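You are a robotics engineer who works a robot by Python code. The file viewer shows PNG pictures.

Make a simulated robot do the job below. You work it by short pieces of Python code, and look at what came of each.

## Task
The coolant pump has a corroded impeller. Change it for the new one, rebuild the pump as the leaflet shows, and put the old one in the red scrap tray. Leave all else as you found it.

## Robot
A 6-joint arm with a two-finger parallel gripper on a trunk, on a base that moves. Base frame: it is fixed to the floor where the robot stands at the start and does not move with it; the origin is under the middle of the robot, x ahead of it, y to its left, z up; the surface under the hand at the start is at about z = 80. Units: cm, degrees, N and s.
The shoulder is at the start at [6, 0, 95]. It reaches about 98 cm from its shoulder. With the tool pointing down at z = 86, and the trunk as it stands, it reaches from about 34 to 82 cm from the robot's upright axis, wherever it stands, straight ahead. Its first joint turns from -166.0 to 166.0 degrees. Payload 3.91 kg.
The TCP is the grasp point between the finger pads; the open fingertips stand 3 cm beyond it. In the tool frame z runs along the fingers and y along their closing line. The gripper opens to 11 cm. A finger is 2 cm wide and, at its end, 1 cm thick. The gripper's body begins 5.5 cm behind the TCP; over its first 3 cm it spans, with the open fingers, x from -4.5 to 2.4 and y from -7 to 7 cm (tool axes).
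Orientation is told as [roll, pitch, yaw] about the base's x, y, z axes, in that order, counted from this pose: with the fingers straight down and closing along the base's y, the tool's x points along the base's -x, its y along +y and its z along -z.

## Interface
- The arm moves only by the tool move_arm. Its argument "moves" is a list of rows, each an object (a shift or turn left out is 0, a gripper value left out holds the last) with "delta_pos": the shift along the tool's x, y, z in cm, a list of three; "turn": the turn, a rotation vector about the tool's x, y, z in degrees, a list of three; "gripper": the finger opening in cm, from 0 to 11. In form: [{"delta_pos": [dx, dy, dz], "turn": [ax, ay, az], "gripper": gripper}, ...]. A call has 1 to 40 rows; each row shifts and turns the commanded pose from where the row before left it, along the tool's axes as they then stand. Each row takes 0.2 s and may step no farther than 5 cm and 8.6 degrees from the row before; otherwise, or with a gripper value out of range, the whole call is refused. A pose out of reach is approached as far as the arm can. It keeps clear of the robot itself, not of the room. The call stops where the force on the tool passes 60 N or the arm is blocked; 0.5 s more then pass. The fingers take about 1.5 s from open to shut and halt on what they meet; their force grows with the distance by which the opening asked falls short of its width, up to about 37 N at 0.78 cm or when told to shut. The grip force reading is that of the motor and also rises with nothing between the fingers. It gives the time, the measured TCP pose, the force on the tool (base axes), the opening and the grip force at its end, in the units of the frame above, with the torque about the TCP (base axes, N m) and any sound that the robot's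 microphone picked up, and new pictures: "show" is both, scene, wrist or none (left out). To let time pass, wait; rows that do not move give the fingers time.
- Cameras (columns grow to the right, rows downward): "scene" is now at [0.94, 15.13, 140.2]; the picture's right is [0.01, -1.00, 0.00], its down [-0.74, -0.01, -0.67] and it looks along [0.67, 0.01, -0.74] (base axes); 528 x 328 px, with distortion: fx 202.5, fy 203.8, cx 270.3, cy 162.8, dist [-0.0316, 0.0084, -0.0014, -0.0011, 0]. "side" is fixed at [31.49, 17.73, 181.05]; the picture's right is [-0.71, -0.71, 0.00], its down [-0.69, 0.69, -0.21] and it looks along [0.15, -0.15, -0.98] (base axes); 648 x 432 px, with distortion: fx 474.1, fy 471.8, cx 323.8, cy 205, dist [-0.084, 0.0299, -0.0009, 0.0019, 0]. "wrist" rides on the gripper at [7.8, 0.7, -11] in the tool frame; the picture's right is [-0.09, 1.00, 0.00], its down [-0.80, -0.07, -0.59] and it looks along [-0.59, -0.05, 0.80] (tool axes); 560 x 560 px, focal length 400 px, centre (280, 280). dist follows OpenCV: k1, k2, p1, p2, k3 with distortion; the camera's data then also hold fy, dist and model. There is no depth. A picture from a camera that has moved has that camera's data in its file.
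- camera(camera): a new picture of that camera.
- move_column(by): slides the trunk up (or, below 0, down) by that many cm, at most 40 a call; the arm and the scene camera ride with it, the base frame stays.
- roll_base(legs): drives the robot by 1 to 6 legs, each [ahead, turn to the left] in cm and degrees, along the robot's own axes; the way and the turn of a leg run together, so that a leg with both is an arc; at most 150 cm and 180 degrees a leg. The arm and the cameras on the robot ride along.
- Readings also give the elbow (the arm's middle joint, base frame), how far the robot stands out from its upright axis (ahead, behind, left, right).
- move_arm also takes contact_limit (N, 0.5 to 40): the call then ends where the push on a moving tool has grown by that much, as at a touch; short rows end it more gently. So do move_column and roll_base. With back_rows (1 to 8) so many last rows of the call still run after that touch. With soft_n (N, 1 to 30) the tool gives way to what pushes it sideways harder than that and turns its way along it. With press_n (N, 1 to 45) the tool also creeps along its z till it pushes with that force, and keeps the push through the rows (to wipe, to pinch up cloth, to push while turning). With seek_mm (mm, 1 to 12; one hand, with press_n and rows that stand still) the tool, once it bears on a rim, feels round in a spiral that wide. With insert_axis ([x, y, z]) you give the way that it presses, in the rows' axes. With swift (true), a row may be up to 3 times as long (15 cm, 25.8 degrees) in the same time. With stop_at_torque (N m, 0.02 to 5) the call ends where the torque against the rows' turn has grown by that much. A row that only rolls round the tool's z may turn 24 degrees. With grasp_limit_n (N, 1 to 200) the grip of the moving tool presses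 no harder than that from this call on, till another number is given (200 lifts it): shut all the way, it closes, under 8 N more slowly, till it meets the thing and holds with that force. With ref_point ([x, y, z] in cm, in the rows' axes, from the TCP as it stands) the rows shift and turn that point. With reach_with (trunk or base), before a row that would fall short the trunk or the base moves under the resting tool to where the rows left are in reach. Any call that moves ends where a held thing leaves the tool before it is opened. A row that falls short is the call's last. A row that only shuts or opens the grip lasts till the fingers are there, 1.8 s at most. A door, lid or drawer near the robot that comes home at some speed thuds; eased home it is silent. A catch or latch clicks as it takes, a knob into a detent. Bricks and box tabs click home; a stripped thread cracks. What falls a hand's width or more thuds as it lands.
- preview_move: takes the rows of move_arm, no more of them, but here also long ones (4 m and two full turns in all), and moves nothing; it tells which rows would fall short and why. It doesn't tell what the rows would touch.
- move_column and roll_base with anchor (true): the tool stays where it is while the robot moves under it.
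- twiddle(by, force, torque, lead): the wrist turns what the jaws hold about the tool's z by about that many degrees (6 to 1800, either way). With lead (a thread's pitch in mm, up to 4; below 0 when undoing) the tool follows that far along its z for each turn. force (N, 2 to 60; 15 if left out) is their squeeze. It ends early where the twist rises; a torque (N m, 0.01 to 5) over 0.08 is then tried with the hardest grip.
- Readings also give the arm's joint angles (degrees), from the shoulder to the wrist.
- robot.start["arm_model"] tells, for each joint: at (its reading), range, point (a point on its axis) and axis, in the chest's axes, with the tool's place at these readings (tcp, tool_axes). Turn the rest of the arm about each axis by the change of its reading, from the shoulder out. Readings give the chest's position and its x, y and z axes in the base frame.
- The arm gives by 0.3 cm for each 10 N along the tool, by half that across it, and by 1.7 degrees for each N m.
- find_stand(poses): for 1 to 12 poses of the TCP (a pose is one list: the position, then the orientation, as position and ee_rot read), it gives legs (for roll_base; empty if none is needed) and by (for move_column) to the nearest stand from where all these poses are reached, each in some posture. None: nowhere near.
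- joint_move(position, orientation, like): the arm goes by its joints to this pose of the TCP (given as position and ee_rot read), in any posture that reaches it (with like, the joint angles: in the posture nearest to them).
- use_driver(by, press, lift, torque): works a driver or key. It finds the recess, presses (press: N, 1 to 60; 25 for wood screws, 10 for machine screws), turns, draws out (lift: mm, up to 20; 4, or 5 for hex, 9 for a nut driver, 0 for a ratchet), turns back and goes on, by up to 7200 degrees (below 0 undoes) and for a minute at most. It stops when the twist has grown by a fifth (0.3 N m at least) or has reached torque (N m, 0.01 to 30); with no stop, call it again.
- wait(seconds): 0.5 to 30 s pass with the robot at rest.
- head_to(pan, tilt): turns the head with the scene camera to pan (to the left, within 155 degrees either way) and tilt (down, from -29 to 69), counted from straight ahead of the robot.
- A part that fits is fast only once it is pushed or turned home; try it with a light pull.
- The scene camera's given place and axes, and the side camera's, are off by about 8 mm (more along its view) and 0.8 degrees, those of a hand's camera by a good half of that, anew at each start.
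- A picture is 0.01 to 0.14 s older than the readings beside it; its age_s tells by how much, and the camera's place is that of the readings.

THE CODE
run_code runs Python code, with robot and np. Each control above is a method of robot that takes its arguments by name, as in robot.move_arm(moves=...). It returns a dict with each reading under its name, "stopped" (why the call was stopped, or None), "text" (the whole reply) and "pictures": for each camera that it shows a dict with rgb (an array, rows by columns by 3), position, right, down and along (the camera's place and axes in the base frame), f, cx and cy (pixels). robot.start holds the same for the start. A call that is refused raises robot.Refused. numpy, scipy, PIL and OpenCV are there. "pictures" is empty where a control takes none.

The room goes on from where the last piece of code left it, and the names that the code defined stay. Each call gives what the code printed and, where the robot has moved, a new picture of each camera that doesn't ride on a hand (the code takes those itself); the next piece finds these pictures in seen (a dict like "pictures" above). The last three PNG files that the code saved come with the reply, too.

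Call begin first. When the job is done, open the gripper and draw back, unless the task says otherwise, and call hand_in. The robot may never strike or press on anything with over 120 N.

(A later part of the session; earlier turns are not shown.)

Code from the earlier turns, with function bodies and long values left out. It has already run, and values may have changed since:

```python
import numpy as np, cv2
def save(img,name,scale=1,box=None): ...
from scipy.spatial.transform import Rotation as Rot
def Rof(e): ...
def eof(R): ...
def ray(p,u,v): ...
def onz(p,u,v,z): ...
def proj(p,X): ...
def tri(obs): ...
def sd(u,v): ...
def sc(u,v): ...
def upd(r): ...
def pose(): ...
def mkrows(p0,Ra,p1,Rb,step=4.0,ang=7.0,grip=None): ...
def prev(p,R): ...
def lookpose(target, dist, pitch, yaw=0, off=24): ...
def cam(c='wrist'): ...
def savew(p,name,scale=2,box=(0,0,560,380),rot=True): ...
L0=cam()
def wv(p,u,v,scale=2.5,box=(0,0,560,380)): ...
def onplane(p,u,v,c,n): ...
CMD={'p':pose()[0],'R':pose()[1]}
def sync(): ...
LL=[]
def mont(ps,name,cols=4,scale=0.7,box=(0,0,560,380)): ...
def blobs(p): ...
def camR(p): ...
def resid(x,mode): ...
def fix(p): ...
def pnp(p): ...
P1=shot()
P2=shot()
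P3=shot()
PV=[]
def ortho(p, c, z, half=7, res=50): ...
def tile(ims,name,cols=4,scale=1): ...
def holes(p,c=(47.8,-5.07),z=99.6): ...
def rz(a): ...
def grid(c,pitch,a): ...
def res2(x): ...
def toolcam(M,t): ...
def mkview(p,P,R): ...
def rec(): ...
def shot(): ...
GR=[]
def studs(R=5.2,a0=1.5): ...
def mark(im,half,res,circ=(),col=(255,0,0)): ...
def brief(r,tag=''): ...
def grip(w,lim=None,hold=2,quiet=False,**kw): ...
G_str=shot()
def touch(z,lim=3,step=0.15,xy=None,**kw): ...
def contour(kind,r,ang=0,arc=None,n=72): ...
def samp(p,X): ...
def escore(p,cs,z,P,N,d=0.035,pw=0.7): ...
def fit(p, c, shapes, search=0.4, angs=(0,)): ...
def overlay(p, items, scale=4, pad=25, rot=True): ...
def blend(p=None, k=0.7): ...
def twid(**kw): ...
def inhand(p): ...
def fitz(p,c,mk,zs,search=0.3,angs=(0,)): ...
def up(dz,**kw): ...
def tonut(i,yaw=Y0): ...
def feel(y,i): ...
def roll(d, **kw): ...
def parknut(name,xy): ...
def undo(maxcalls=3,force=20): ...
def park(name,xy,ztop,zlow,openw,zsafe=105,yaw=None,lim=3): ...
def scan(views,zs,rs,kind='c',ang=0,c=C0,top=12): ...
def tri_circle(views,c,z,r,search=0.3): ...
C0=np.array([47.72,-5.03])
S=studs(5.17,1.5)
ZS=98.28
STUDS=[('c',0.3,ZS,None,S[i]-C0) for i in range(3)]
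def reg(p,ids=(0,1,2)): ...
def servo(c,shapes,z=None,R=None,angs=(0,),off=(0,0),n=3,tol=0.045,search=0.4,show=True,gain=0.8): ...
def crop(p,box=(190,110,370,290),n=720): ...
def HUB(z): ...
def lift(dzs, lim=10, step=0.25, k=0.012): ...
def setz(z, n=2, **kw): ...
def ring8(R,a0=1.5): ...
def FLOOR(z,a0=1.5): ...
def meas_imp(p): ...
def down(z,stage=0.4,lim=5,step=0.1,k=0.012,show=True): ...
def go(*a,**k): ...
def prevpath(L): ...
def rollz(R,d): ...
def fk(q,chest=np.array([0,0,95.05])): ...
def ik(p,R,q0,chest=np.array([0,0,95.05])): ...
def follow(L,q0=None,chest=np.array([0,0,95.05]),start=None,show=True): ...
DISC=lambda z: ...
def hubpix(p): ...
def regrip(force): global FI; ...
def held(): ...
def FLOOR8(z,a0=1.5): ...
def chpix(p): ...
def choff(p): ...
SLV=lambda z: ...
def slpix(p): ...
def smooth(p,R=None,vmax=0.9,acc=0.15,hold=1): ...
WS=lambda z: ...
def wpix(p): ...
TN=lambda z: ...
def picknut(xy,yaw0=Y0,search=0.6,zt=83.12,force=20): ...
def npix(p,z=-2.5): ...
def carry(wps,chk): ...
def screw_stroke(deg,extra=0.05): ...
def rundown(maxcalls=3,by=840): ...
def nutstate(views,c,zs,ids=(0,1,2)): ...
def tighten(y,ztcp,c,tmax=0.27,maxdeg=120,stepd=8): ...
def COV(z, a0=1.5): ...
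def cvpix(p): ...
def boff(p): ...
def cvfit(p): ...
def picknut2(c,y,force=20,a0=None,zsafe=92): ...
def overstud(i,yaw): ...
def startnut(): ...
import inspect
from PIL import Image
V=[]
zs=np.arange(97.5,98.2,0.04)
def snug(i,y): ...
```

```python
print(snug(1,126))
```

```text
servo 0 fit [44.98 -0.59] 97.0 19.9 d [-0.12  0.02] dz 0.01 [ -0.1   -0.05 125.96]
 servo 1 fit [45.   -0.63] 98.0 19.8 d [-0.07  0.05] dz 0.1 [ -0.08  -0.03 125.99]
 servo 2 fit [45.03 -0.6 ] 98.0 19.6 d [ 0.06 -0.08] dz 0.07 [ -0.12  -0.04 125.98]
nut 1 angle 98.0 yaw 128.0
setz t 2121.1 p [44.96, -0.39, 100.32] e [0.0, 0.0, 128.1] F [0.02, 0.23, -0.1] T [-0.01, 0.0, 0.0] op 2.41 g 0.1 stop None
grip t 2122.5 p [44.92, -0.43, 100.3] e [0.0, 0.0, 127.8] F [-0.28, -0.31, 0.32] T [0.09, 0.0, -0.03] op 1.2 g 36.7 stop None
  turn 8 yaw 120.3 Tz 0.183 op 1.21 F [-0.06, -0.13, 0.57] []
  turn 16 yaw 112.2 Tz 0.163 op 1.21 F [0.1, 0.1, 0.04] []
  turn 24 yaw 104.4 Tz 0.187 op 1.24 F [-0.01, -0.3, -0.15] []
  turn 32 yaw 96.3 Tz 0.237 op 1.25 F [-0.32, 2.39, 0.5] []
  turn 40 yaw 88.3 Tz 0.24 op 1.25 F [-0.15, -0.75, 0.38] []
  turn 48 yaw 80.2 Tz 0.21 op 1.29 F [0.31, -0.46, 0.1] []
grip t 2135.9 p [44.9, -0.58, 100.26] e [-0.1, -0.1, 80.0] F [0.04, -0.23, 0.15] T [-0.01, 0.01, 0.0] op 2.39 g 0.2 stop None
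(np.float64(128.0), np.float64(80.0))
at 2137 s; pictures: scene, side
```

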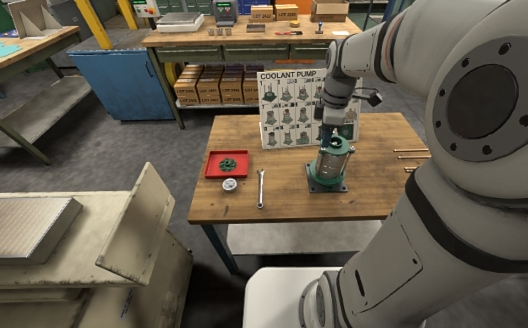

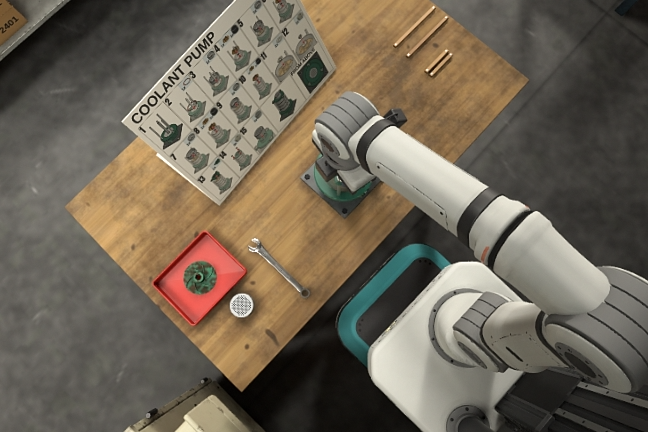

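```python
for k in ['L0','LL','A1','A2','A3','G_str','SP1','SP2']:
    v=globals()[k];print(k,type(v),(v['rgb'].shape,v.get('position'),v.get('along')) if isinstance(v,dict) and 'rgb' in v else (len(v) if hasattr(v,'__len__') else v))
import os;print(sorted(os.listdir('.')))
Image.fromarray(G_str['rgb']).save('a.png');print(G_str.get('P'),G_str.get('tcp'))
```

```text
L0 <class 'dict'> ((560, 560, 3), array([ 39.88,  -4.86, 116.36]), array([ 0.94,  0.05, -0.34]))
LL <class 'list'> 3
A1 <class 'dict'> ((560, 560, 3), array([ 52.3 , -32.18, 109.28]), array([ 0.6 , -0.05, -0.8 ]))
A2 <class 'dict'> ((560, 560, 3), array([ 59.64, -30.26, 102.53]), array([ 0.44, -0.06, -0.89]))
A3 <class 'dict'> ((560, 560, 3), array([ 44.21, -42.65, 104.26]), array([ 0.6 , -0.05, -0.8 ]))
G_str <class 'dict'> ((560, 560, 3), array([ 39.7 ,  -4.69, 112.  ]), array([ 0.59, -0.04, -0.81]))
SP1 <class 'dict'> ((560, 560, 3), array([ 37.88,  18.32, 106.1 ]), array([ 0.58, -0.05, -0.81]))
SP2 <class 'dict'> ((560, 560, 3), array([ 45.72,  24.78, 104.2 ]), array([-0.06, -0.58, -0.81]))
['.link', '.mark', '.new', '.shown', 'a.png', 'a1.png', 'a2.png', 'a3.png', 'f.png', 'h.png', 'l0.png', 'l1.png', 'l2.png', 'm.png', 'm2.png', 'now.json', 'o.png', 'pics', 'printed.txt', 's.png', 'scene.png', 'side.png', 'w.png', 'w0.png', 'w1.png', 'w2.png']
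[ 47.69  -5.04 100.87] [ 47.59  -5.04 100.91]
at 2137 s; pictures: a.png
```

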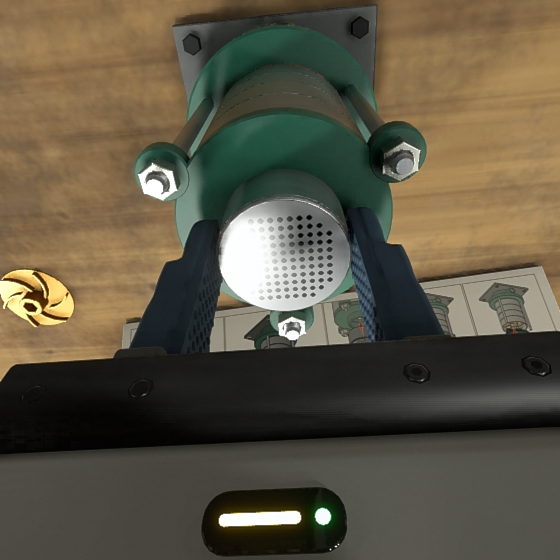

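```python
W=np.hstack([np.rot90(v['rgb'],2)[180:] for v in LL])
Image.fromarray(W).save('a.png')
Image.fromarray(np.rot90(L0['rgb'],2)[180:]).resize((1120,760),Image.BICUBIC).save('o.png')
```

```text
at 2137 s; pictures: a.png, o.png
```

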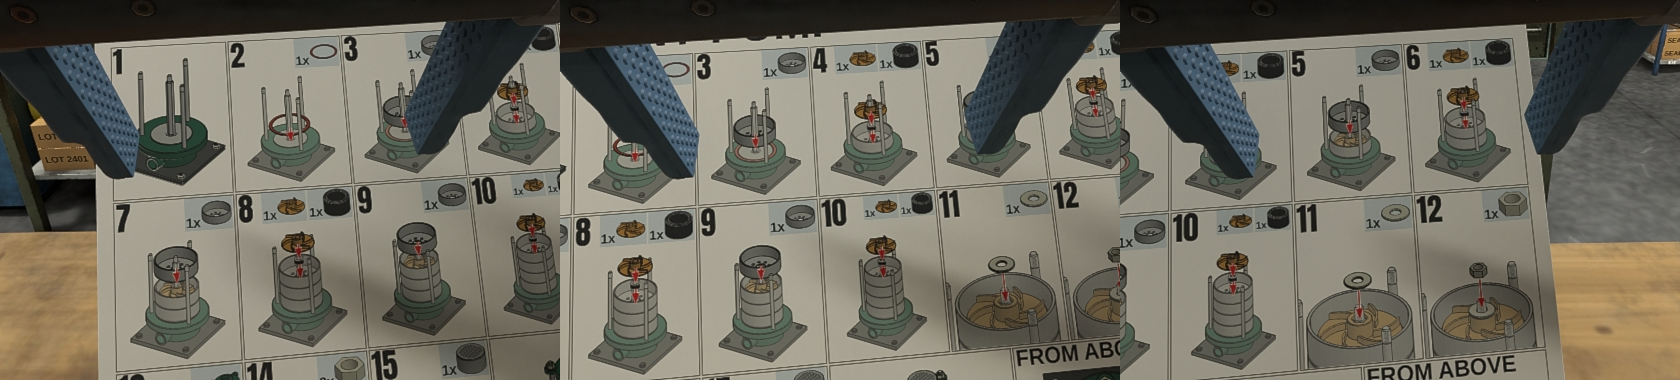

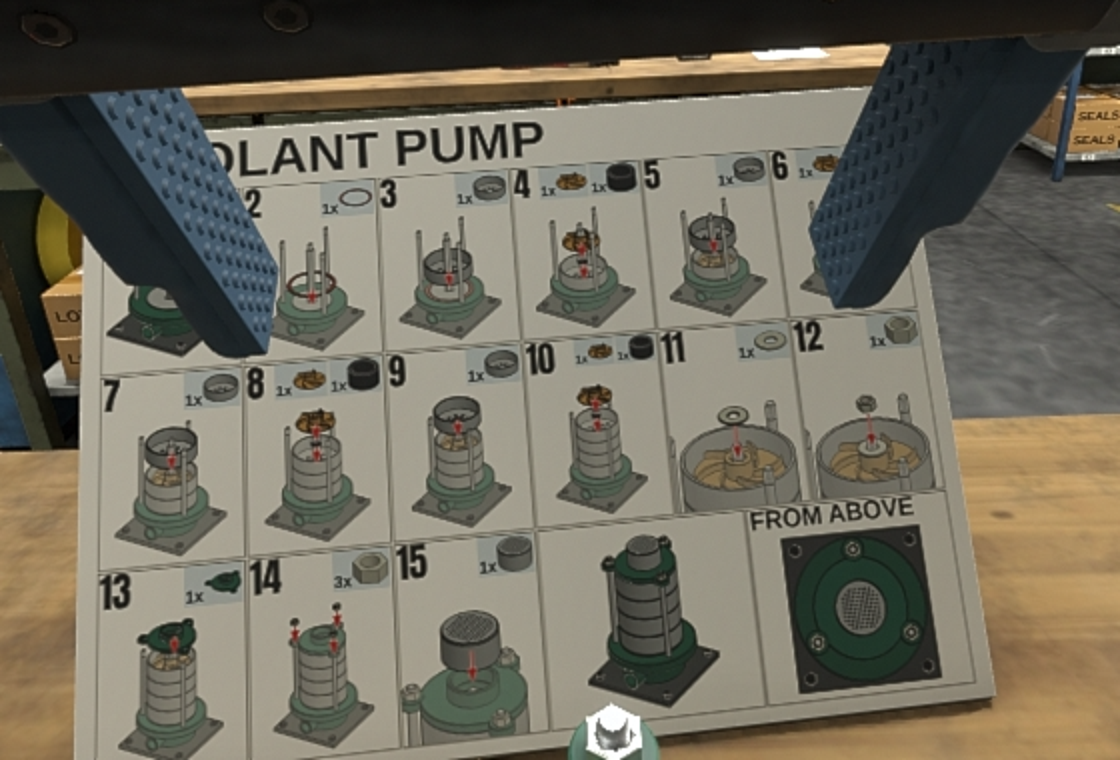

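```python
def snug(i,y,maxdeg=16):
    go([*S[i],103.5],[0,0,y],quiet=True,grip=2.4,hold=2);blend()
    go([*S[i],102.3],[0,0,y],quiet=True,step=0.5,hold=2)
    cc,a,p=servo(S[i],[('h',0.65,97.78),('c',0.3,ZS)],None,[0,0,y],angs=range(60,120,4),search=0.3,n=3,show=False)
    yy=y+((a-90-y+30)%60-30);print('nut',i,'angle',a,'yaw',yy)
    ye=tighten(yy,100.25,CMD['p'][:2].copy(),maxdeg=maxdeg)
    grip(2.4,20,hold=3);up(3.2,step=0.6,quiet=True,hold=1)
    return yy,ye
print(snug(2,76))
print(snug(0,12))
go([47,0,106],[0,0,1.5],quiet=True)
go([43,30,102],[0,0,1.5],quiet=True,grip=7)
go([43,30,88.5],[0,0,1.5],quiet=True,step=2,hold=3);blend()
p=shot();c,a,v=fit(p,(43,30),[('c',2.42,82.6)],0.5);print(c,v,p['P'])
Image.fromarray(p['rgb']).save('a.png');save(overlay(p,[(c,('c',2.42,82.6),0)],500),'o.png')
```

```text
servo 0 fit [45.25 -9.54] 111.0 20.3 d [-0.03  0.04] dz -0.04 [-0.08 -0.08 76.03]
 servo 1 fit [45.17 -9.62] 112.0 20.7 d [-0.04 -0.06] dz 0.01 [-0.14 -0.04 75.97]
 servo 2 fit [45.29 -9.61] 113.0 20.1 d [-0.05  0.03] dz -0.13 [-0.16 -0.02 76.07]
nut 2 angle 113.0 yaw 83.0
setz t 2143.4 p [45.18, -9.46, 100.23] e [-0.2, 0.0, 82.7] F [0.01, -0.26, 0.25] T [0.0, 0.01, 0.01] op 2.39 g 0.1 stop None
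grip t 2144.8 p [45.3, -9.57, 100.06] e [0.1, -0.1, 82.4] F [-2.18, 0.36, 0.45] T [-0.03, 0.05, -0.11] op 1.23 g 37.3 stop None
  turn 8 yaw 75.4 Tz 0.257 op 1.22 F [-2.97, -0.81, 0.01] []
  turn 16 yaw 67.3 Tz 0.213 op 1.3 F [-3.23, 0.2, 0.11] []
grip t 2150.0 p [45.38, -9.49, 100.33] e [0.3, 0.1, 66.6] F [-0.78, 0.17, -0.37] T [-0.01, 0.02, 0.02] op 2.43 g 0.1 stop None
(np.float64(83.0), np.float64(67.0))
 servo 0 fit [52.88 -4.89] 105.0 18.6 d [-0.17  0.  ] dz -0.04 [ 0.2   0.02 11.72]
 servo 1 fit [52.98 -4.87] 104.0 18.4 d [ 0.11 -0.03] dz 0.1 [ 0.24  0.   11.69]
 servo 2 fit [52.91 -4.91] 104.0 19.1 d [-0.05  0.07] dz 0.2 [ 0.24 -0.   11.69]
nut 0 angle 104.0 yaw 14.0
setz t 2159.1 p [52.85, -4.89, 100.17] e [-0.2, 0.1, 13.9] F [-0.33, 0.0, -0.53] T [0.0, -0.01, 0.0] op 2.43 g 0.1 stop None
grip t 2160.5 p [52.85, -4.9, 100.12] e [-0.1, 0.2, 13.9] F [-0.43, 1.77, 0.13] T [0.06, 0.13, 0.03] op 1.22 g 37.2 stop None
  turn 8 yaw 6.7 Tz 0.237 op 1.24 F [-2.23, 2.98, 0.7] []
  turn 16 yaw -1.4 Tz 0.167 op 1.35 F [-0.1, 2.68, -0.2] []
grip t 2165.5 p [52.86, -4.95, 100.22] e [0.1, 0.2, -1.9] F [-0.15, 0.94, -0.58] T [0.02, 0.0, 0.01] op 2.43 g 0.1 stop None
(np.float64(14.0), np.float64(-2.0))
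[43.   29.89] 26.985016 [42.86 29.96 88.37]
at 2172 s; pictures: scene, side, a.png, o.png
```

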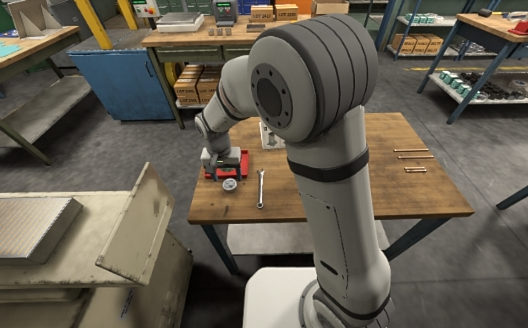

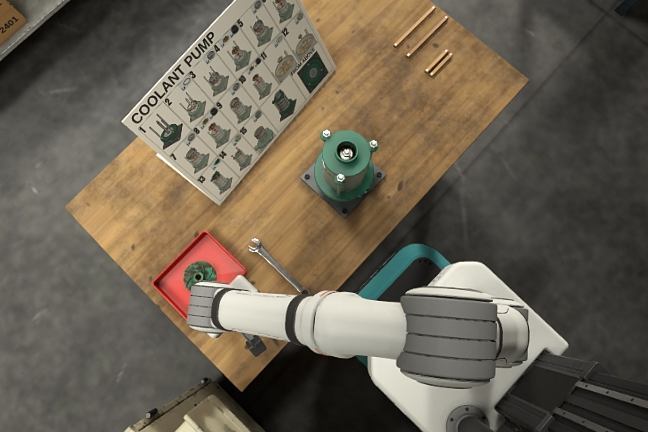

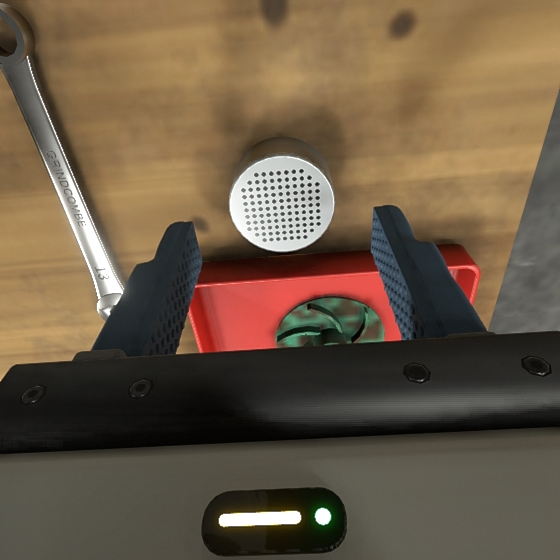

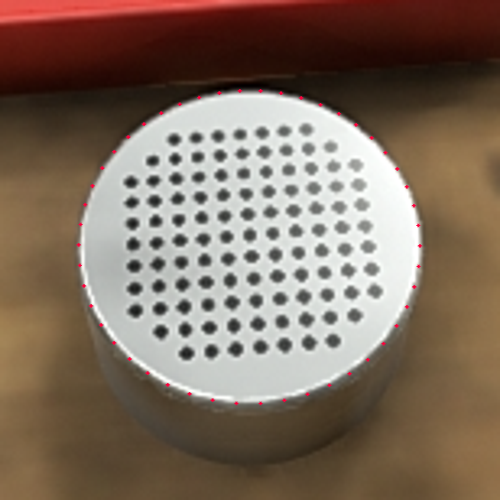

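```python
STR=lambda z:[('c',2.42,z)]
go([43,29.95,86.3],[0,0,1.5],quiet=True,step=1,hold=2)
cc,a,p=servo((43,29.95),STR(82.6),None,[0,0,1.5],n=4,search=0.3,show=False)
setz(83.5,step=0.4,contact_limit=4)
grip(0,25,hold=4)
p=shot();zg=p['P'][2];print('zg',zg,fit(inhand(p),(0,0),STR(82.6-zg),0.4))
smooth([*CMD['p'][:2],87]);held()
p=shot();print(fit(inhand(p),(0,0),STR(82.6-zg),0.4), fit(inhand(G_str),(0,0),STR(-1.0),0.4))
Image.fromarray(np.hstack([p['rgb'][:380],G_str['rgb'][:380]])).save('a.png')
```

```text
servo 0 fit [42.96 29.93] 0 28.9 d [-0.03 -0.08] dz -0.15 [ 0.05 -0.19  1.58]
 servo 1 fit [42.97 29.97] 0 26.1 d [-0.08  0.04] dz -0.11 [ 0.05 -0.21  1.6 ]
 servo 2 fit [42.98 30.04] 0 27.8 d [0.03 0.03] dz -0.06 [ 0.03 -0.23  1.55]
setz t 2177.8 p [42.85, 29.91, 83.46] e [0.1, -0.2, 1.6] F [0.15, 0.09, -0.62] T [0.0, 0.03, 0.01] op 6.94 g 0.0 stop None
grip t 2180.6 p [42.97, 29.89, 83.53] e [0.0, 0.0, 1.6] F [-0.07, 0.0, 0.3] T [0.02, 0.01, 0.02] op 4.92 g 21.8 stop None
zg 83.50112043264906 (array([-0.05, -0.02]), 0, np.float32(20.363443))
(array([-0.05, -0.02]), 0, np.float32(18.278765)) (array([-0.08,  0.03]), 0, np.float32(18.70033))
at 2183 s; pictures: scene, side, a.png
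```

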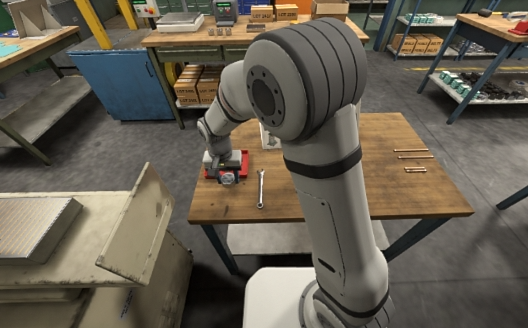

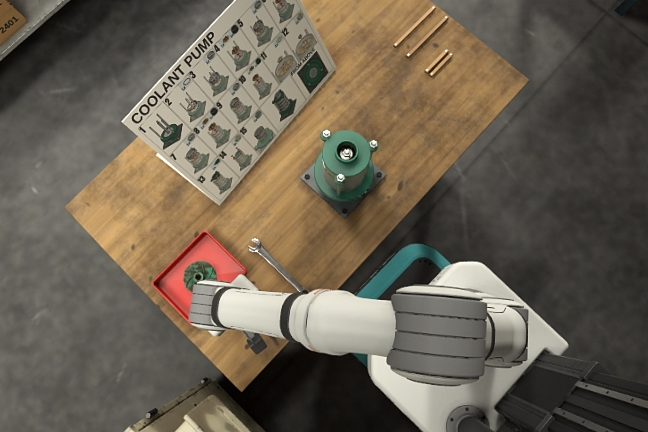

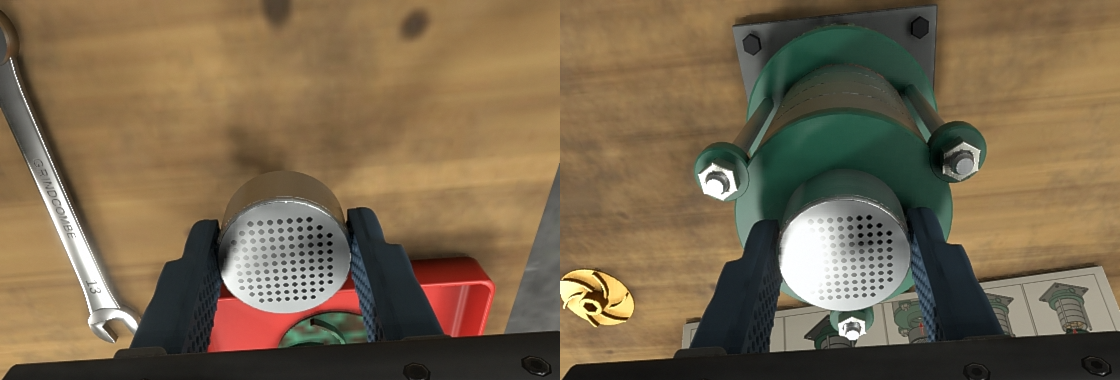

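```python
chk=lambda p:fit(inhand(p),(0,0),STR(82.6-zg),0.5)
carry([([43,26,104.5],None),([*C0,104.3],None)],chk)
blend();smooth([*C0,103.0],[0,0,1.5],hold=3)
p=shot();o=chk(p)[0];print('in hand',o)
print(STUDS)
for sh in ([STUDS[1],STUDS[2]],[STUDS[1]],[STUDS[2]]): print(fit(p,C0,sh,0.3),fit(G_str,C0,sh,0.3))
print(p['P'],G_str['P'])
Image.fromarray(np.hstack([p['rgb'][:380],G_str['rgb'][:380]])).save('a.png')
```

```text
carried (array([-0.04,  0.02]), 0, np.float32(19.416178))
in hand [-0.04  0.02]
[('c', 0.3, 98.28, None, array([5.17, 0.14])), ('c', 0.3, 98.28, None, array([-2.7 ,  4.41])), ('c', 0.3, 98.28, None, array([-2.47, -4.54]))]
(array([47.68, -4.98]), 0, np.float32(17.93582)) (array([47.67, -5.04]), 0, np.float32(17.755016))
(array([47.7, -5. ]), 0, np.float32(18.577368)) (array([47.67, -5.03]), 0, np.float32(17.461561))
(array([47.67, -4.98]), 0, np.float32(17.54483)) (array([47.67, -5.04]), 0, np.float32(18.285387))
[ 47.76  -5.09 103.04] [ 47.69  -5.04 100.87]
at 2195 s; pictures: scene, side, a.png
```

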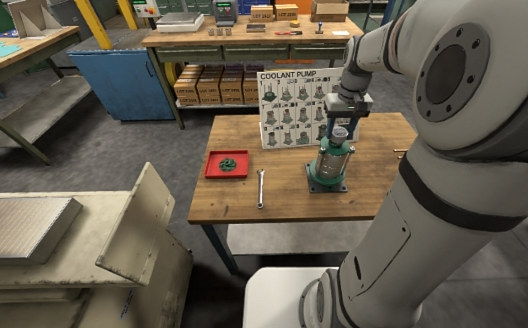

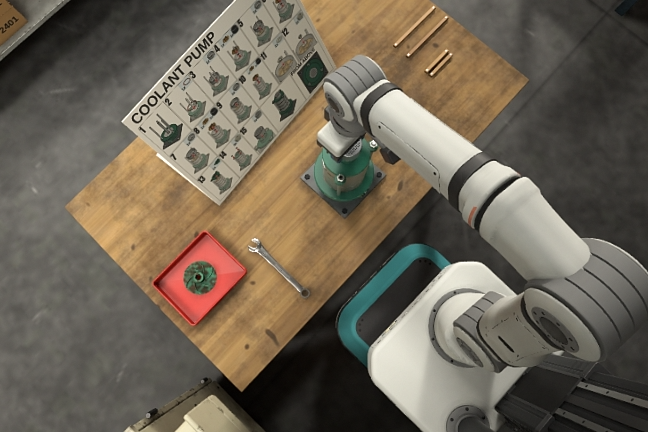

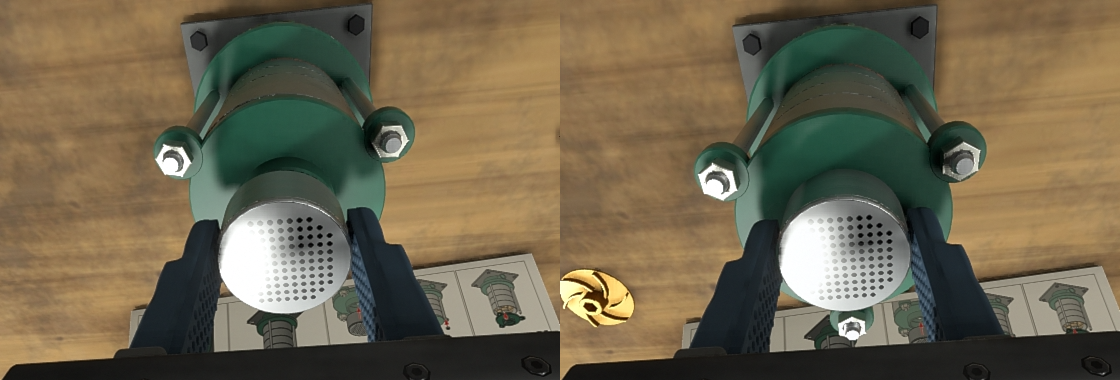

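```python
smooth([*CMD['p'][:2],102.6],hold=2)
cc,a,p=servo(C0,[STUDS[1],STUDS[2]],None,[0,0,1.5],n=4,search=0.3,show=False)
r=down(100.6,0.3,5,0.07)
print(r['text'])
p=shot();print(p['P'],chk(p),fit(p,C0,[STUDS[1],STUDS[2]],0.3))
Image.fromarray(np.hstack([p['rgb'][:380],G_str['rgb'][:380]])).save('a.png')
```

```text
servo 0 fit [47.79 -5.01] 0 17.6 d [-0.11  0.09] dz 0.01 [0.05 0.16 1.67]
 servo 1 fit [47.79 -5.04] 0 17.5 d [-0.03 -0.01] dz -0.08 [0.07 0.21 1.66]
  z 102.27 [47.66, -5.06, 102.26] F [ 0.13  0.   -0.57] T [0.03, 0.01, 0.01]
  z 101.97 [47.64, -4.92, 102.0] F [ 0.18 -0.37 -0.5 ] T [0.0, 0.0, 0.01]
  z 101.67 [47.67, -5.02, 101.65] F [2.34 0.7  0.22] T [0.01, -0.14, 0.0]
  z 101.37 [47.82, -4.91, 101.22] F [ 0.03 -0.01 -0.34] T [0.01, -0.03, 0.0]
  z 101.07 [47.67, -5.03, 101.1] F [-0.19  0.07 -0.24] T [-0.03, -0.01, -0.02]
  z 100.77 [47.72, -5.01, 100.81] F [-0.44  0.35 -0.37] T [0.0, 0.02, -0.01]
  z 100.6 [47.78, -4.94, 100.64] F [0.56 1.13 2.5 ] T [0.0, -0.04, 0.02]
clock: 2209.3
position: [47.78, -4.94, 100.64]
ee_rot: [0.1, 0.2, 1.6]
wrist_force: [1.1, 0.4, 2.6]
mean force: [0.56, 1.13, 2.5]
wrist_torque: [0.0, -0.04, 0.02]
opening: 4.92
grip_force: 21.0
joint angles: [6.8, 5.4, 0.0, 112.0, 0.1, 62.8, -8.5]
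elbow: [13.3, -0.75, 134.7]
joints allow a turn about the tool's z of: [180.0, -160.0]
trunk travel left (down, up): [-37.8, 23.2]
robot x, y, heading: [-0.38, -0.21, -0.1]
stands out: [52.4, 26.0, 26.3, 26.3]
chest position: [0.0, 0.05, 95.22]
chest axes: [[1.0, 0.0, 0.0], [0.0, 1.0, -0.0002], [0.0, 0.0002, 1.0]]
head pan, tilt: [0.7, 47.8]
heard: snap
[ 47.79  -4.9  100.61] (array([-0.04,  0.04]), 0, np.float32(18.59814)) (array([47.7 , -4.97]), 0, np.float32(16.889244))
at 2209 s; pictures: scene, side, a.png
```

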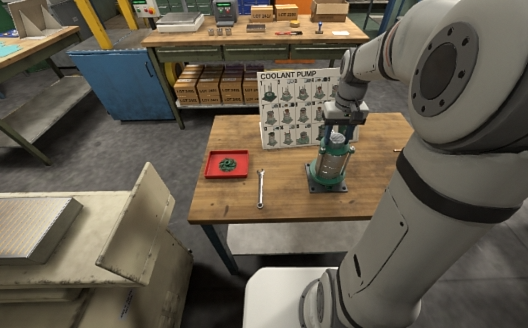

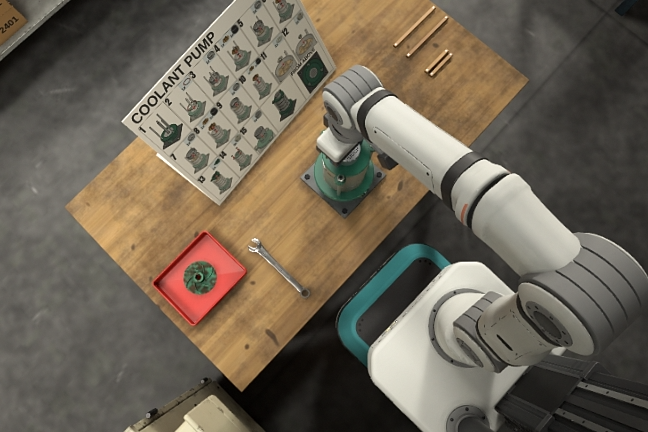

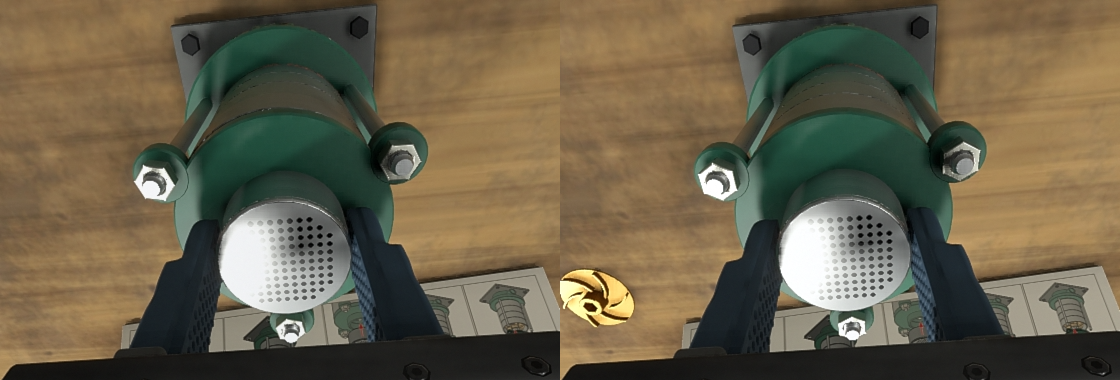

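```python
z0=CMD['p'][2]
for dz in (-0.1,-0.1):
    r=up(dz,step=0.05,hold=3,quiet=True);print(r['position'],r['mean force'],[l for l in r['text'].split('\n') if 'heard' in l])
    if r['mean force'][2]>9:break
for k in range(8):
    r=up(0.07,step=0.05,hold=3,quiet=True);print(round(CMD['p'][2],2),r['position'],r['mean force'],[l for l in r['text'].split('\n') if 'heard' in l])
    if r['mean force'][2]<-2.2:break
r=go([*CMD['p'][:2],z0-0.08],step=0.06,hold=3,quiet=True);print(r['position'],r['mean force'],[l for l in r['text'].split('\n') if 'heard' in l])
```

```text
[47.78, -4.94, 100.64] [0.11, 3.23, 5.91] []
[47.78, -4.94, 100.64] [0.37, 3.06, 5.99] []
100.47 [47.78, -4.94, 100.64] [2.66, 0.36, 5.1] []
100.54 [47.78, -4.94, 100.64] [3.21, 3.38, 3.33] []
100.61 [47.78, -4.94, 100.64] [0.01, 3.28, 0.76] []
100.68 [47.78, -4.94, 100.64] [3.0, 3.35, 0.77] []
100.75 [47.78, -4.94, 100.64] [2.59, 3.33, -0.86] []
100.82 [47.78, -4.94, 100.64] [3.19, 3.19, -1.3] []
100.89 [47.78, -4.94, 100.64] [-0.78, 0.58, -4.63] []
[47.78, -4.94, 100.64] [1.44, 3.31, 1.86] []
at 2221 s; pictures: scene, side
```

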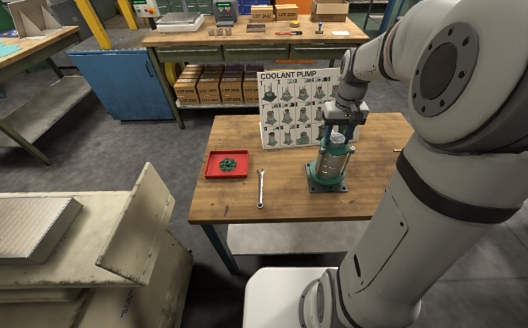

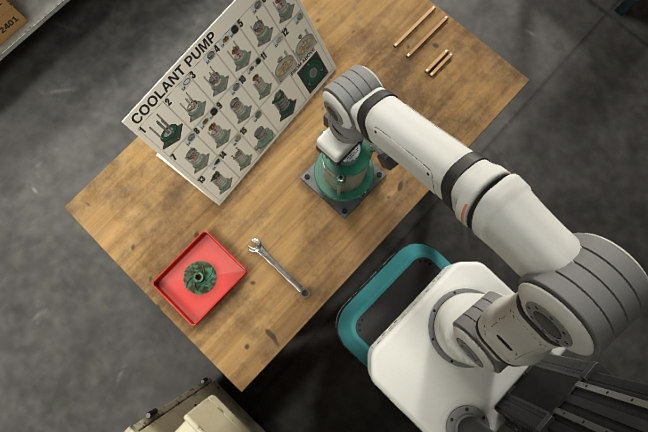

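```python
grip(7,hold=3);up(5,step=1,quiet=True,hold=2);blend()
for q in (P1,P2,P3)+tuple(PV): print(q.get('tcp'),eof(q['R']))
```

```text
grip t 2223.1 p [47.79, -4.94, 100.62] e [0.0, 0.2, 1.6] F [-0.46, 0.13, 0.12] T [0.02, -0.01, -0.02] op 7.02 g 0.1 stop None
[ 49.02  -5.   107.83] [-0.1  0.  -0.1]
[ 52.98  -4.89 106.96] [-0.  14.8 -0.3]
[ 49.04  -9.04 108.  ] [ -0.1 -10.2  90.1]
[ 48.44  -5.23 105.07] [ -0.2   0.2 119.8]
[ 48.4   -5.13 105.  ] [-0.3  0.1 89.9]
[ 48.35  -5.09 105.04] [-0.1 -0.2 60.1]
[ 48.39  -5.08 105.03] [-0.3 -0.1 29.7]
[ 48.42  -5.29 105.  ] [ 0.1 -0.3 -0.2]
[ 48.41  -5.24 104.92] [ -0.1  -0.3 -30.1]
[ 48.45  -5.29 104.96] [  0.4  -0.1 -60.2]
[ 48.4   -5.28 104.91] [  0.4  -0.1 -90.2]
[ 48.5   -5.25 104.94] [   0.3   -0.1 -120.1]
[ 48.49  -5.14 105.  ] [  -0.1    0.3 -150.1]
at 2225 s; pictures: scene, side
```

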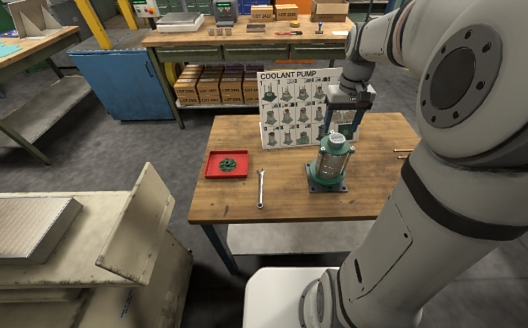

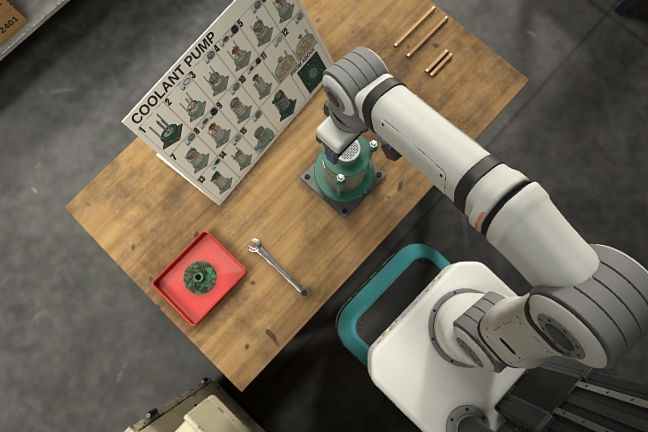

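```python
rows=[]
FV=[]
for q in (PV[4],PV[1],PV[7]):
    e=eof(q['R']);go(q['tcp'],[0,0,round(e[2])],quiet=True,hold=3,grip=11);p=shot();FV.append(p)
    rows.append(np.vstack([q['rgb'][:340,60:500],p['rgb'][:340,60:500]]))
    for nm,v in (('old',q),('new',p)):
        if 'Rt' not in v: print(v.keys());continue
Image.fromarray(np.hstack(rows)).save('a.png')
def topz(views):
    vs=[reg(q)[0] for q in views]
    L=[(np.mean([escore(q,C0,z,*contour('c',2.42,0))[0] for q in vs]),z) for z in np.arange(99.3,100.4,0.03)]
    return sorted(L,reverse=True)[:3]
print('new',topz(FV))
try: print('old',topz([GR[4],GR[1],GR[7]]))
except Exception as e: print(e,len(GR))
```

```text
new [(np.float32(12.921052), np.float64(99.72000000000001)), (np.float32(12.846509), np.float64(99.69000000000001)), (np.float32(12.822975), np.float64(99.75000000000001))]
old [(np.float32(18.993965), np.float64(99.72000000000001)), (np.float32(18.652718), np.float64(99.75000000000001)), (np.float32(18.59536), np.float64(99.69000000000001))]
at 2235 s; pictures: scene, side, a.png
```

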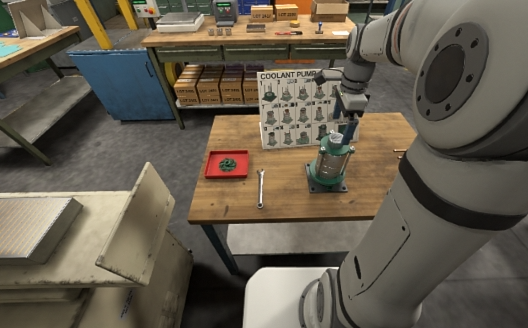

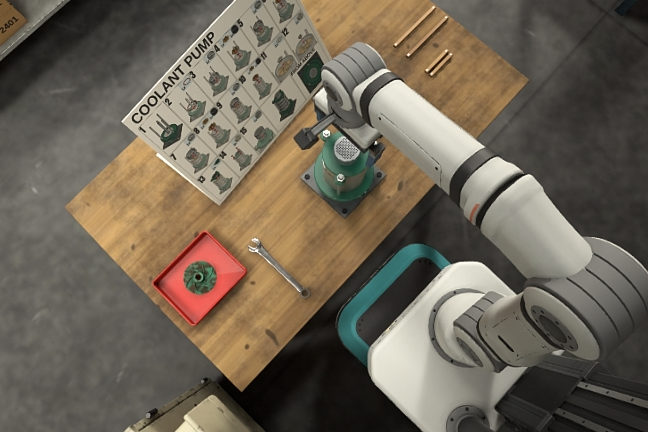

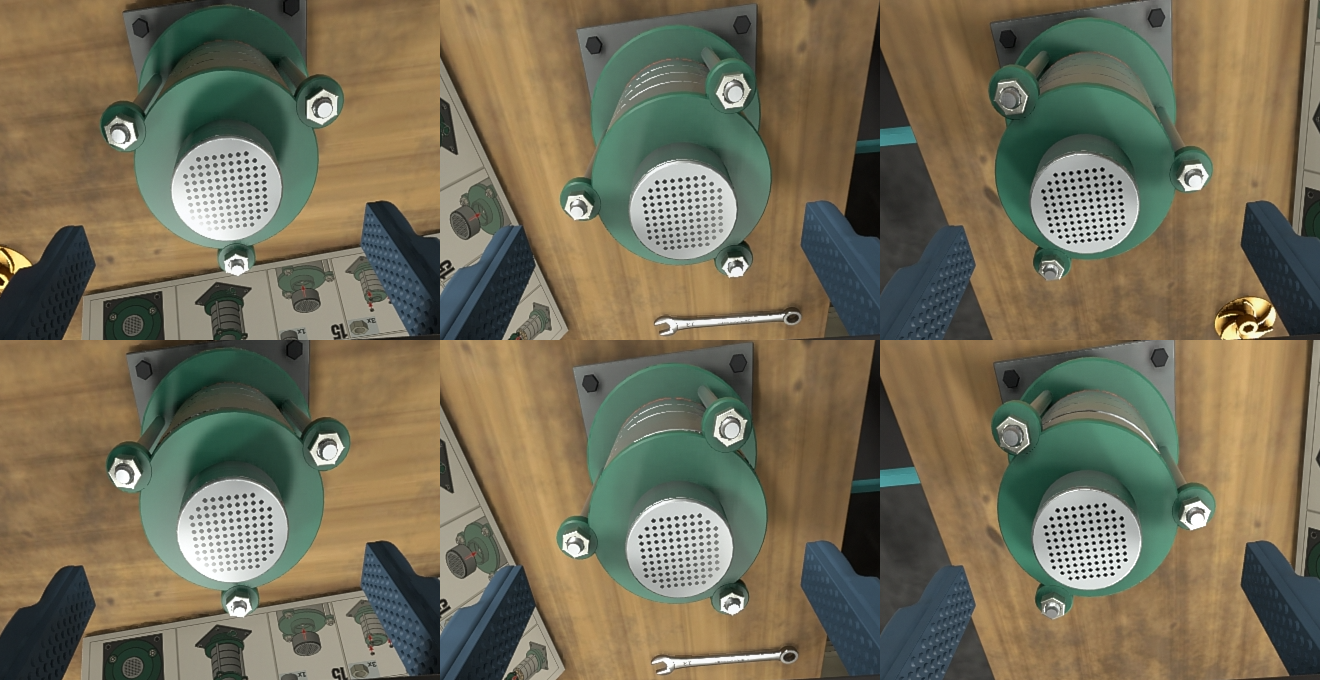

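```python
A=PV[7]['rgb'][20:150,190:400];B=FV[2]['rgb'][20:150,190:400]
A2_=PV[1]['rgb'][20:150,190:400];B2_=FV[1]['rgb'][20:150,190:400]
Image.fromarray(np.vstack([np.hstack([A,A2_]),np.hstack([B,B2_])])).resize((1680,1040),Image.BICUBIC).save('a.png')
```

```text
at 2235 s; pictures: a.png
```

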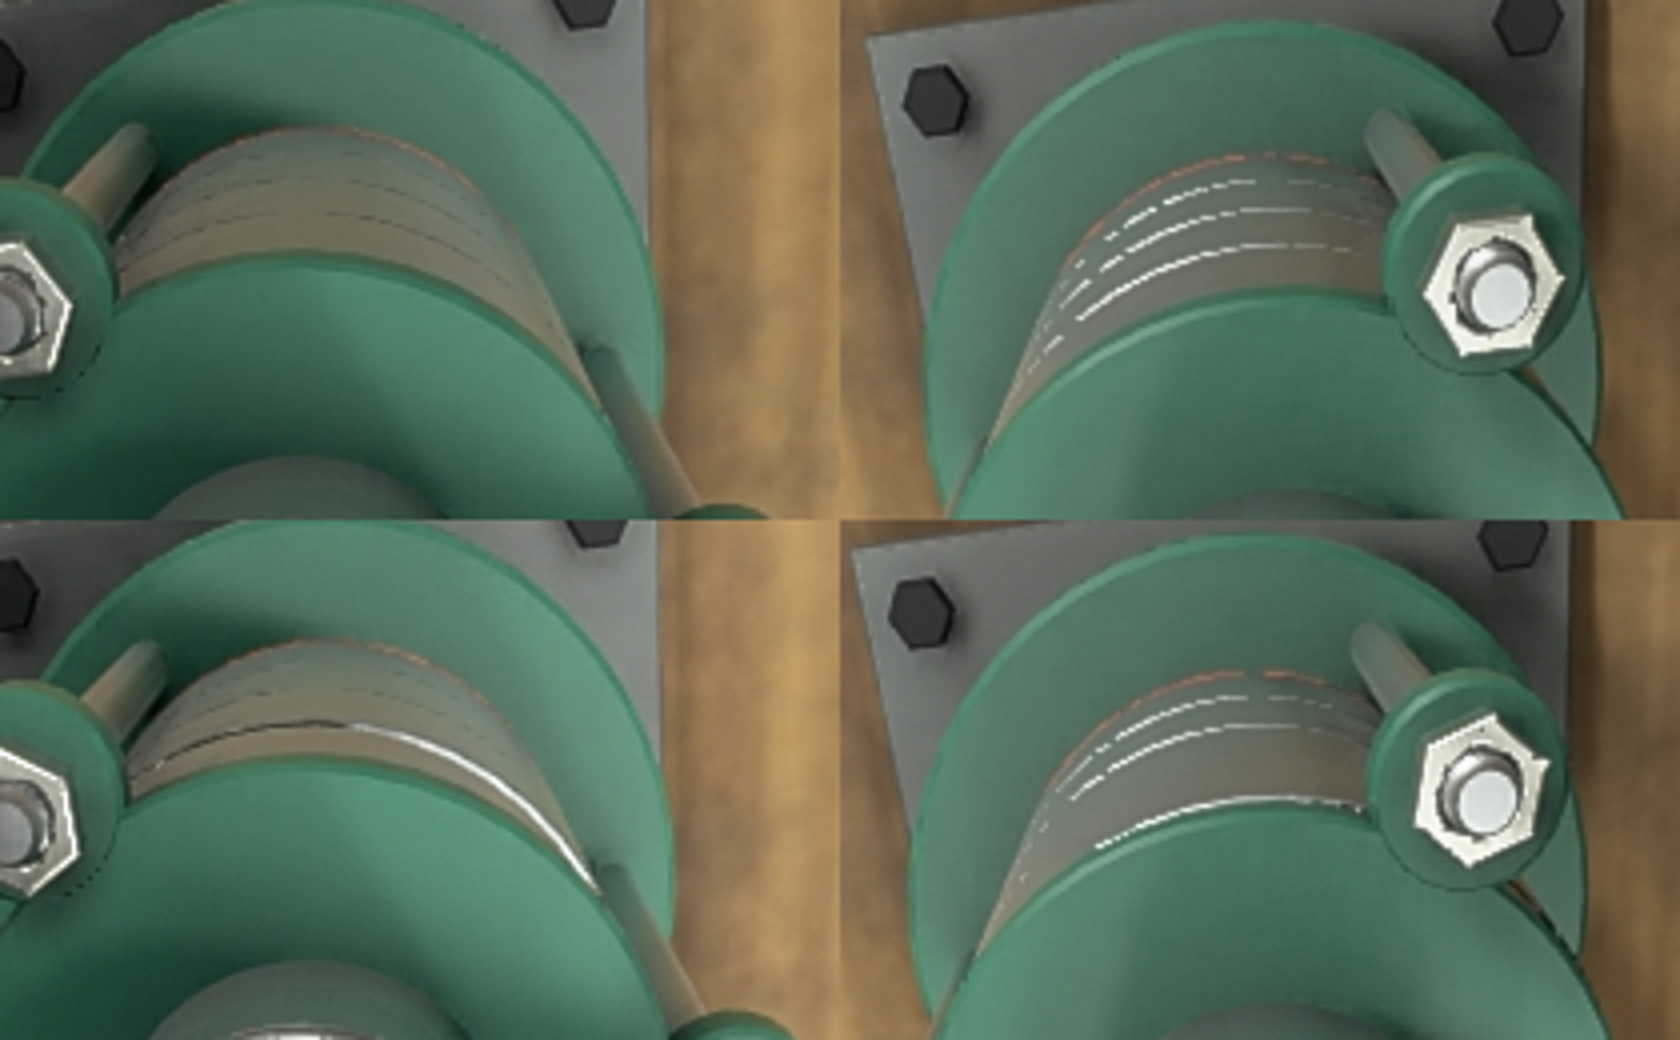

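```python
go([47.7,2,108],[0,0,-90],quiet=True)
go([47.7,10,106],[0,0,-90],quiet=True)
Rs=rz(-90)@Rot.from_euler('y',-40,degrees=True).as_matrix()@Rof([0,0,0])
print(Rs.round(2))
prevpath([([47.7,8,103],Rs),([47.7,8,97],Rs)])
```

```text
[[-0.    1.    0.  ]
 [ 0.77  0.   -0.64]
 [-0.64  0.   -0.77]]
3 every row is in reach
at 2237 s; pictures: scene, side
```

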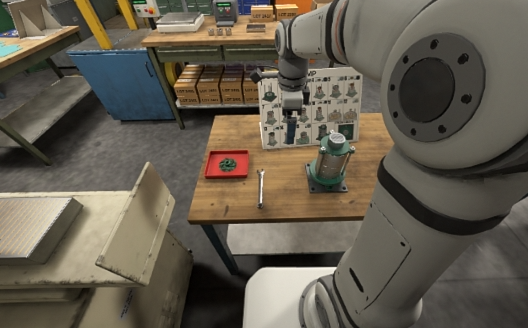

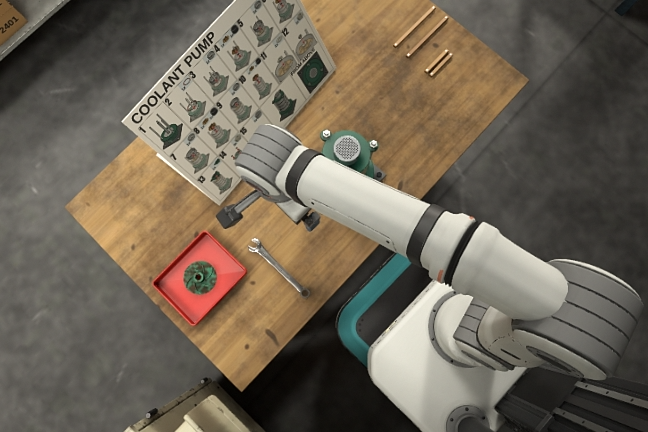

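```python
go([47.7,8,103],Rs,quiet=True,step=2,ang=5)
r=go([47.7,6.5,97.5],Rs,quiet=True,step=1,hold=3,contact_limit=5);brief(r)
SV=shot()
Image.fromarray(np.rot90(SV['rgb'][:370,120:440],2)).resize((960,1110),Image.BICUBIC).save('a.png')
```

```text
t 2241.6 p [47.63, 6.31, 97.5] e [0.2, -40.2, -90.2] F [-0.07, -0.04, 0.16] T [-0.03, 0.01, -0.03] op 11.02 g 0.1 stop None
at 2242 s; pictures: scene, side, a.png
```

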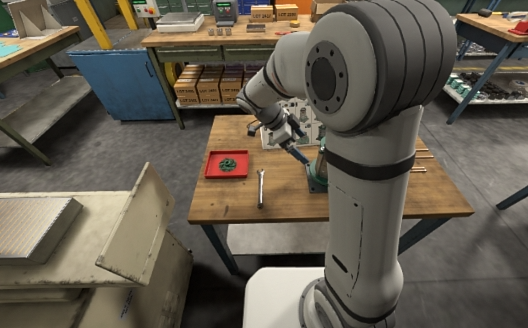

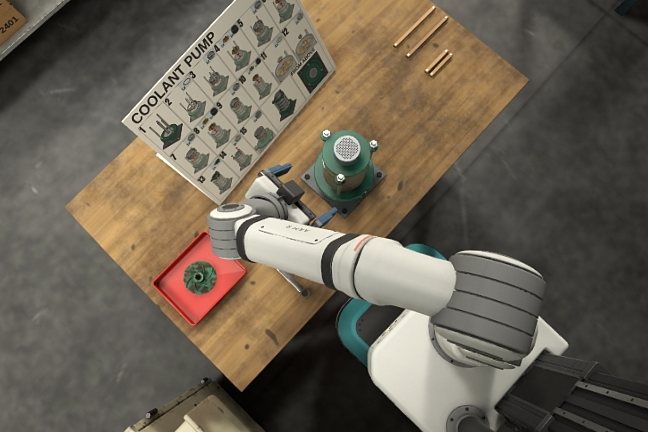

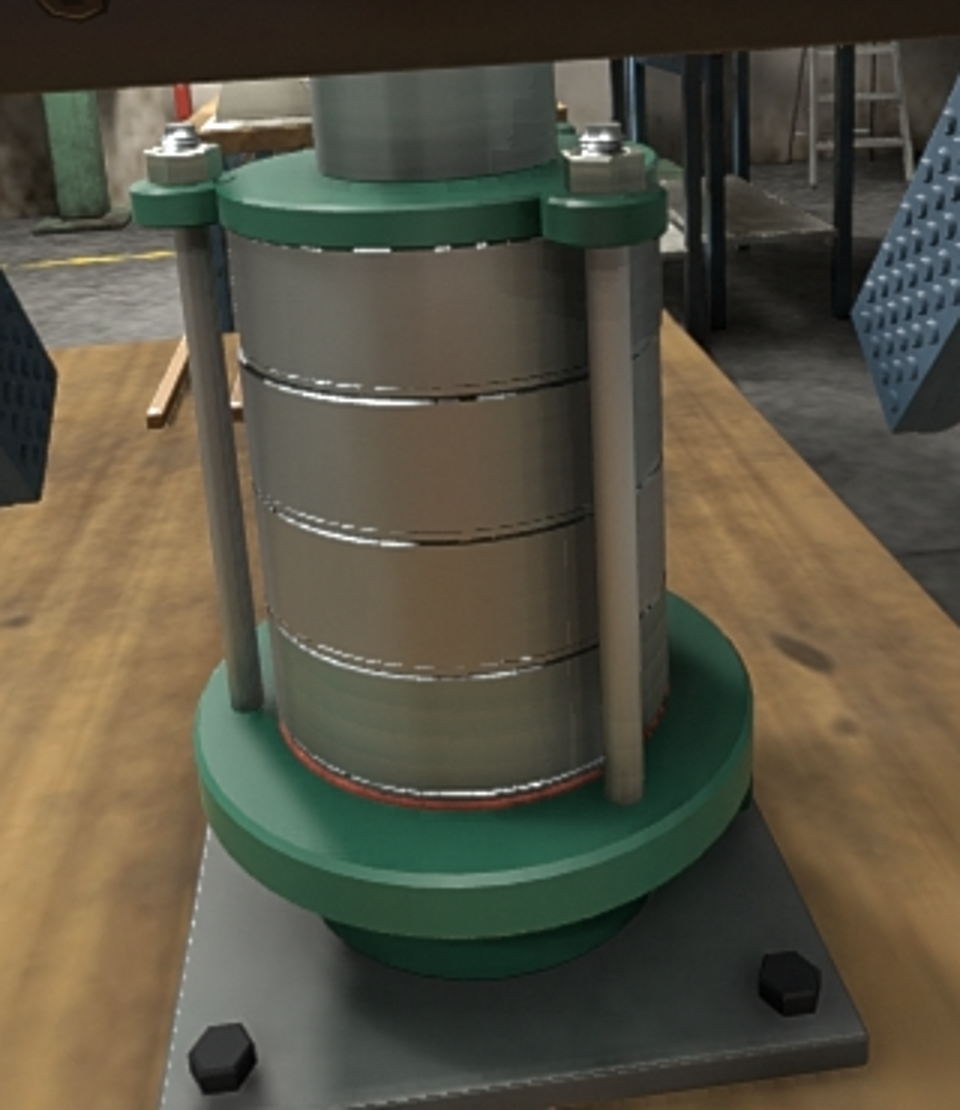

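```python
go([47.7,10,104],Rs,quiet=True,step=2)
go([46,16,108],[0,0,-90],quiet=True,ang=5)
go([51,30,104],[0,0,0],quiet=True,hold=2)
p=shot();Image.fromarray(p['rgb']).save('a.png')
print(robot.start['position'],robot.start['ee_rot'])
r=go([39,18,112],[0,0,0],quiet=True,hold=3,grip=11);brief(r)
r=robot.wait(seconds=2)
Image.fromarray(np.hstack([robot.start['pictures']['side']['rgb'],robot.camera(camera='side')['pictures']['side']['rgb']])).save('o.png')
```

```text
[39.05, 18.03, 108.8] [-0.1, -0.1, 0.1]
 t 2249.9 p [38.95, 18.08, 112.21] e [0.0, 0.0, -0.1] F [-0.41, -0.23, 0.48] T [0.0, 0.02, 0.02] op 11.02 g 0.0 stop None
at 2252 s; pictures: scene, side, a.png, o.png
```

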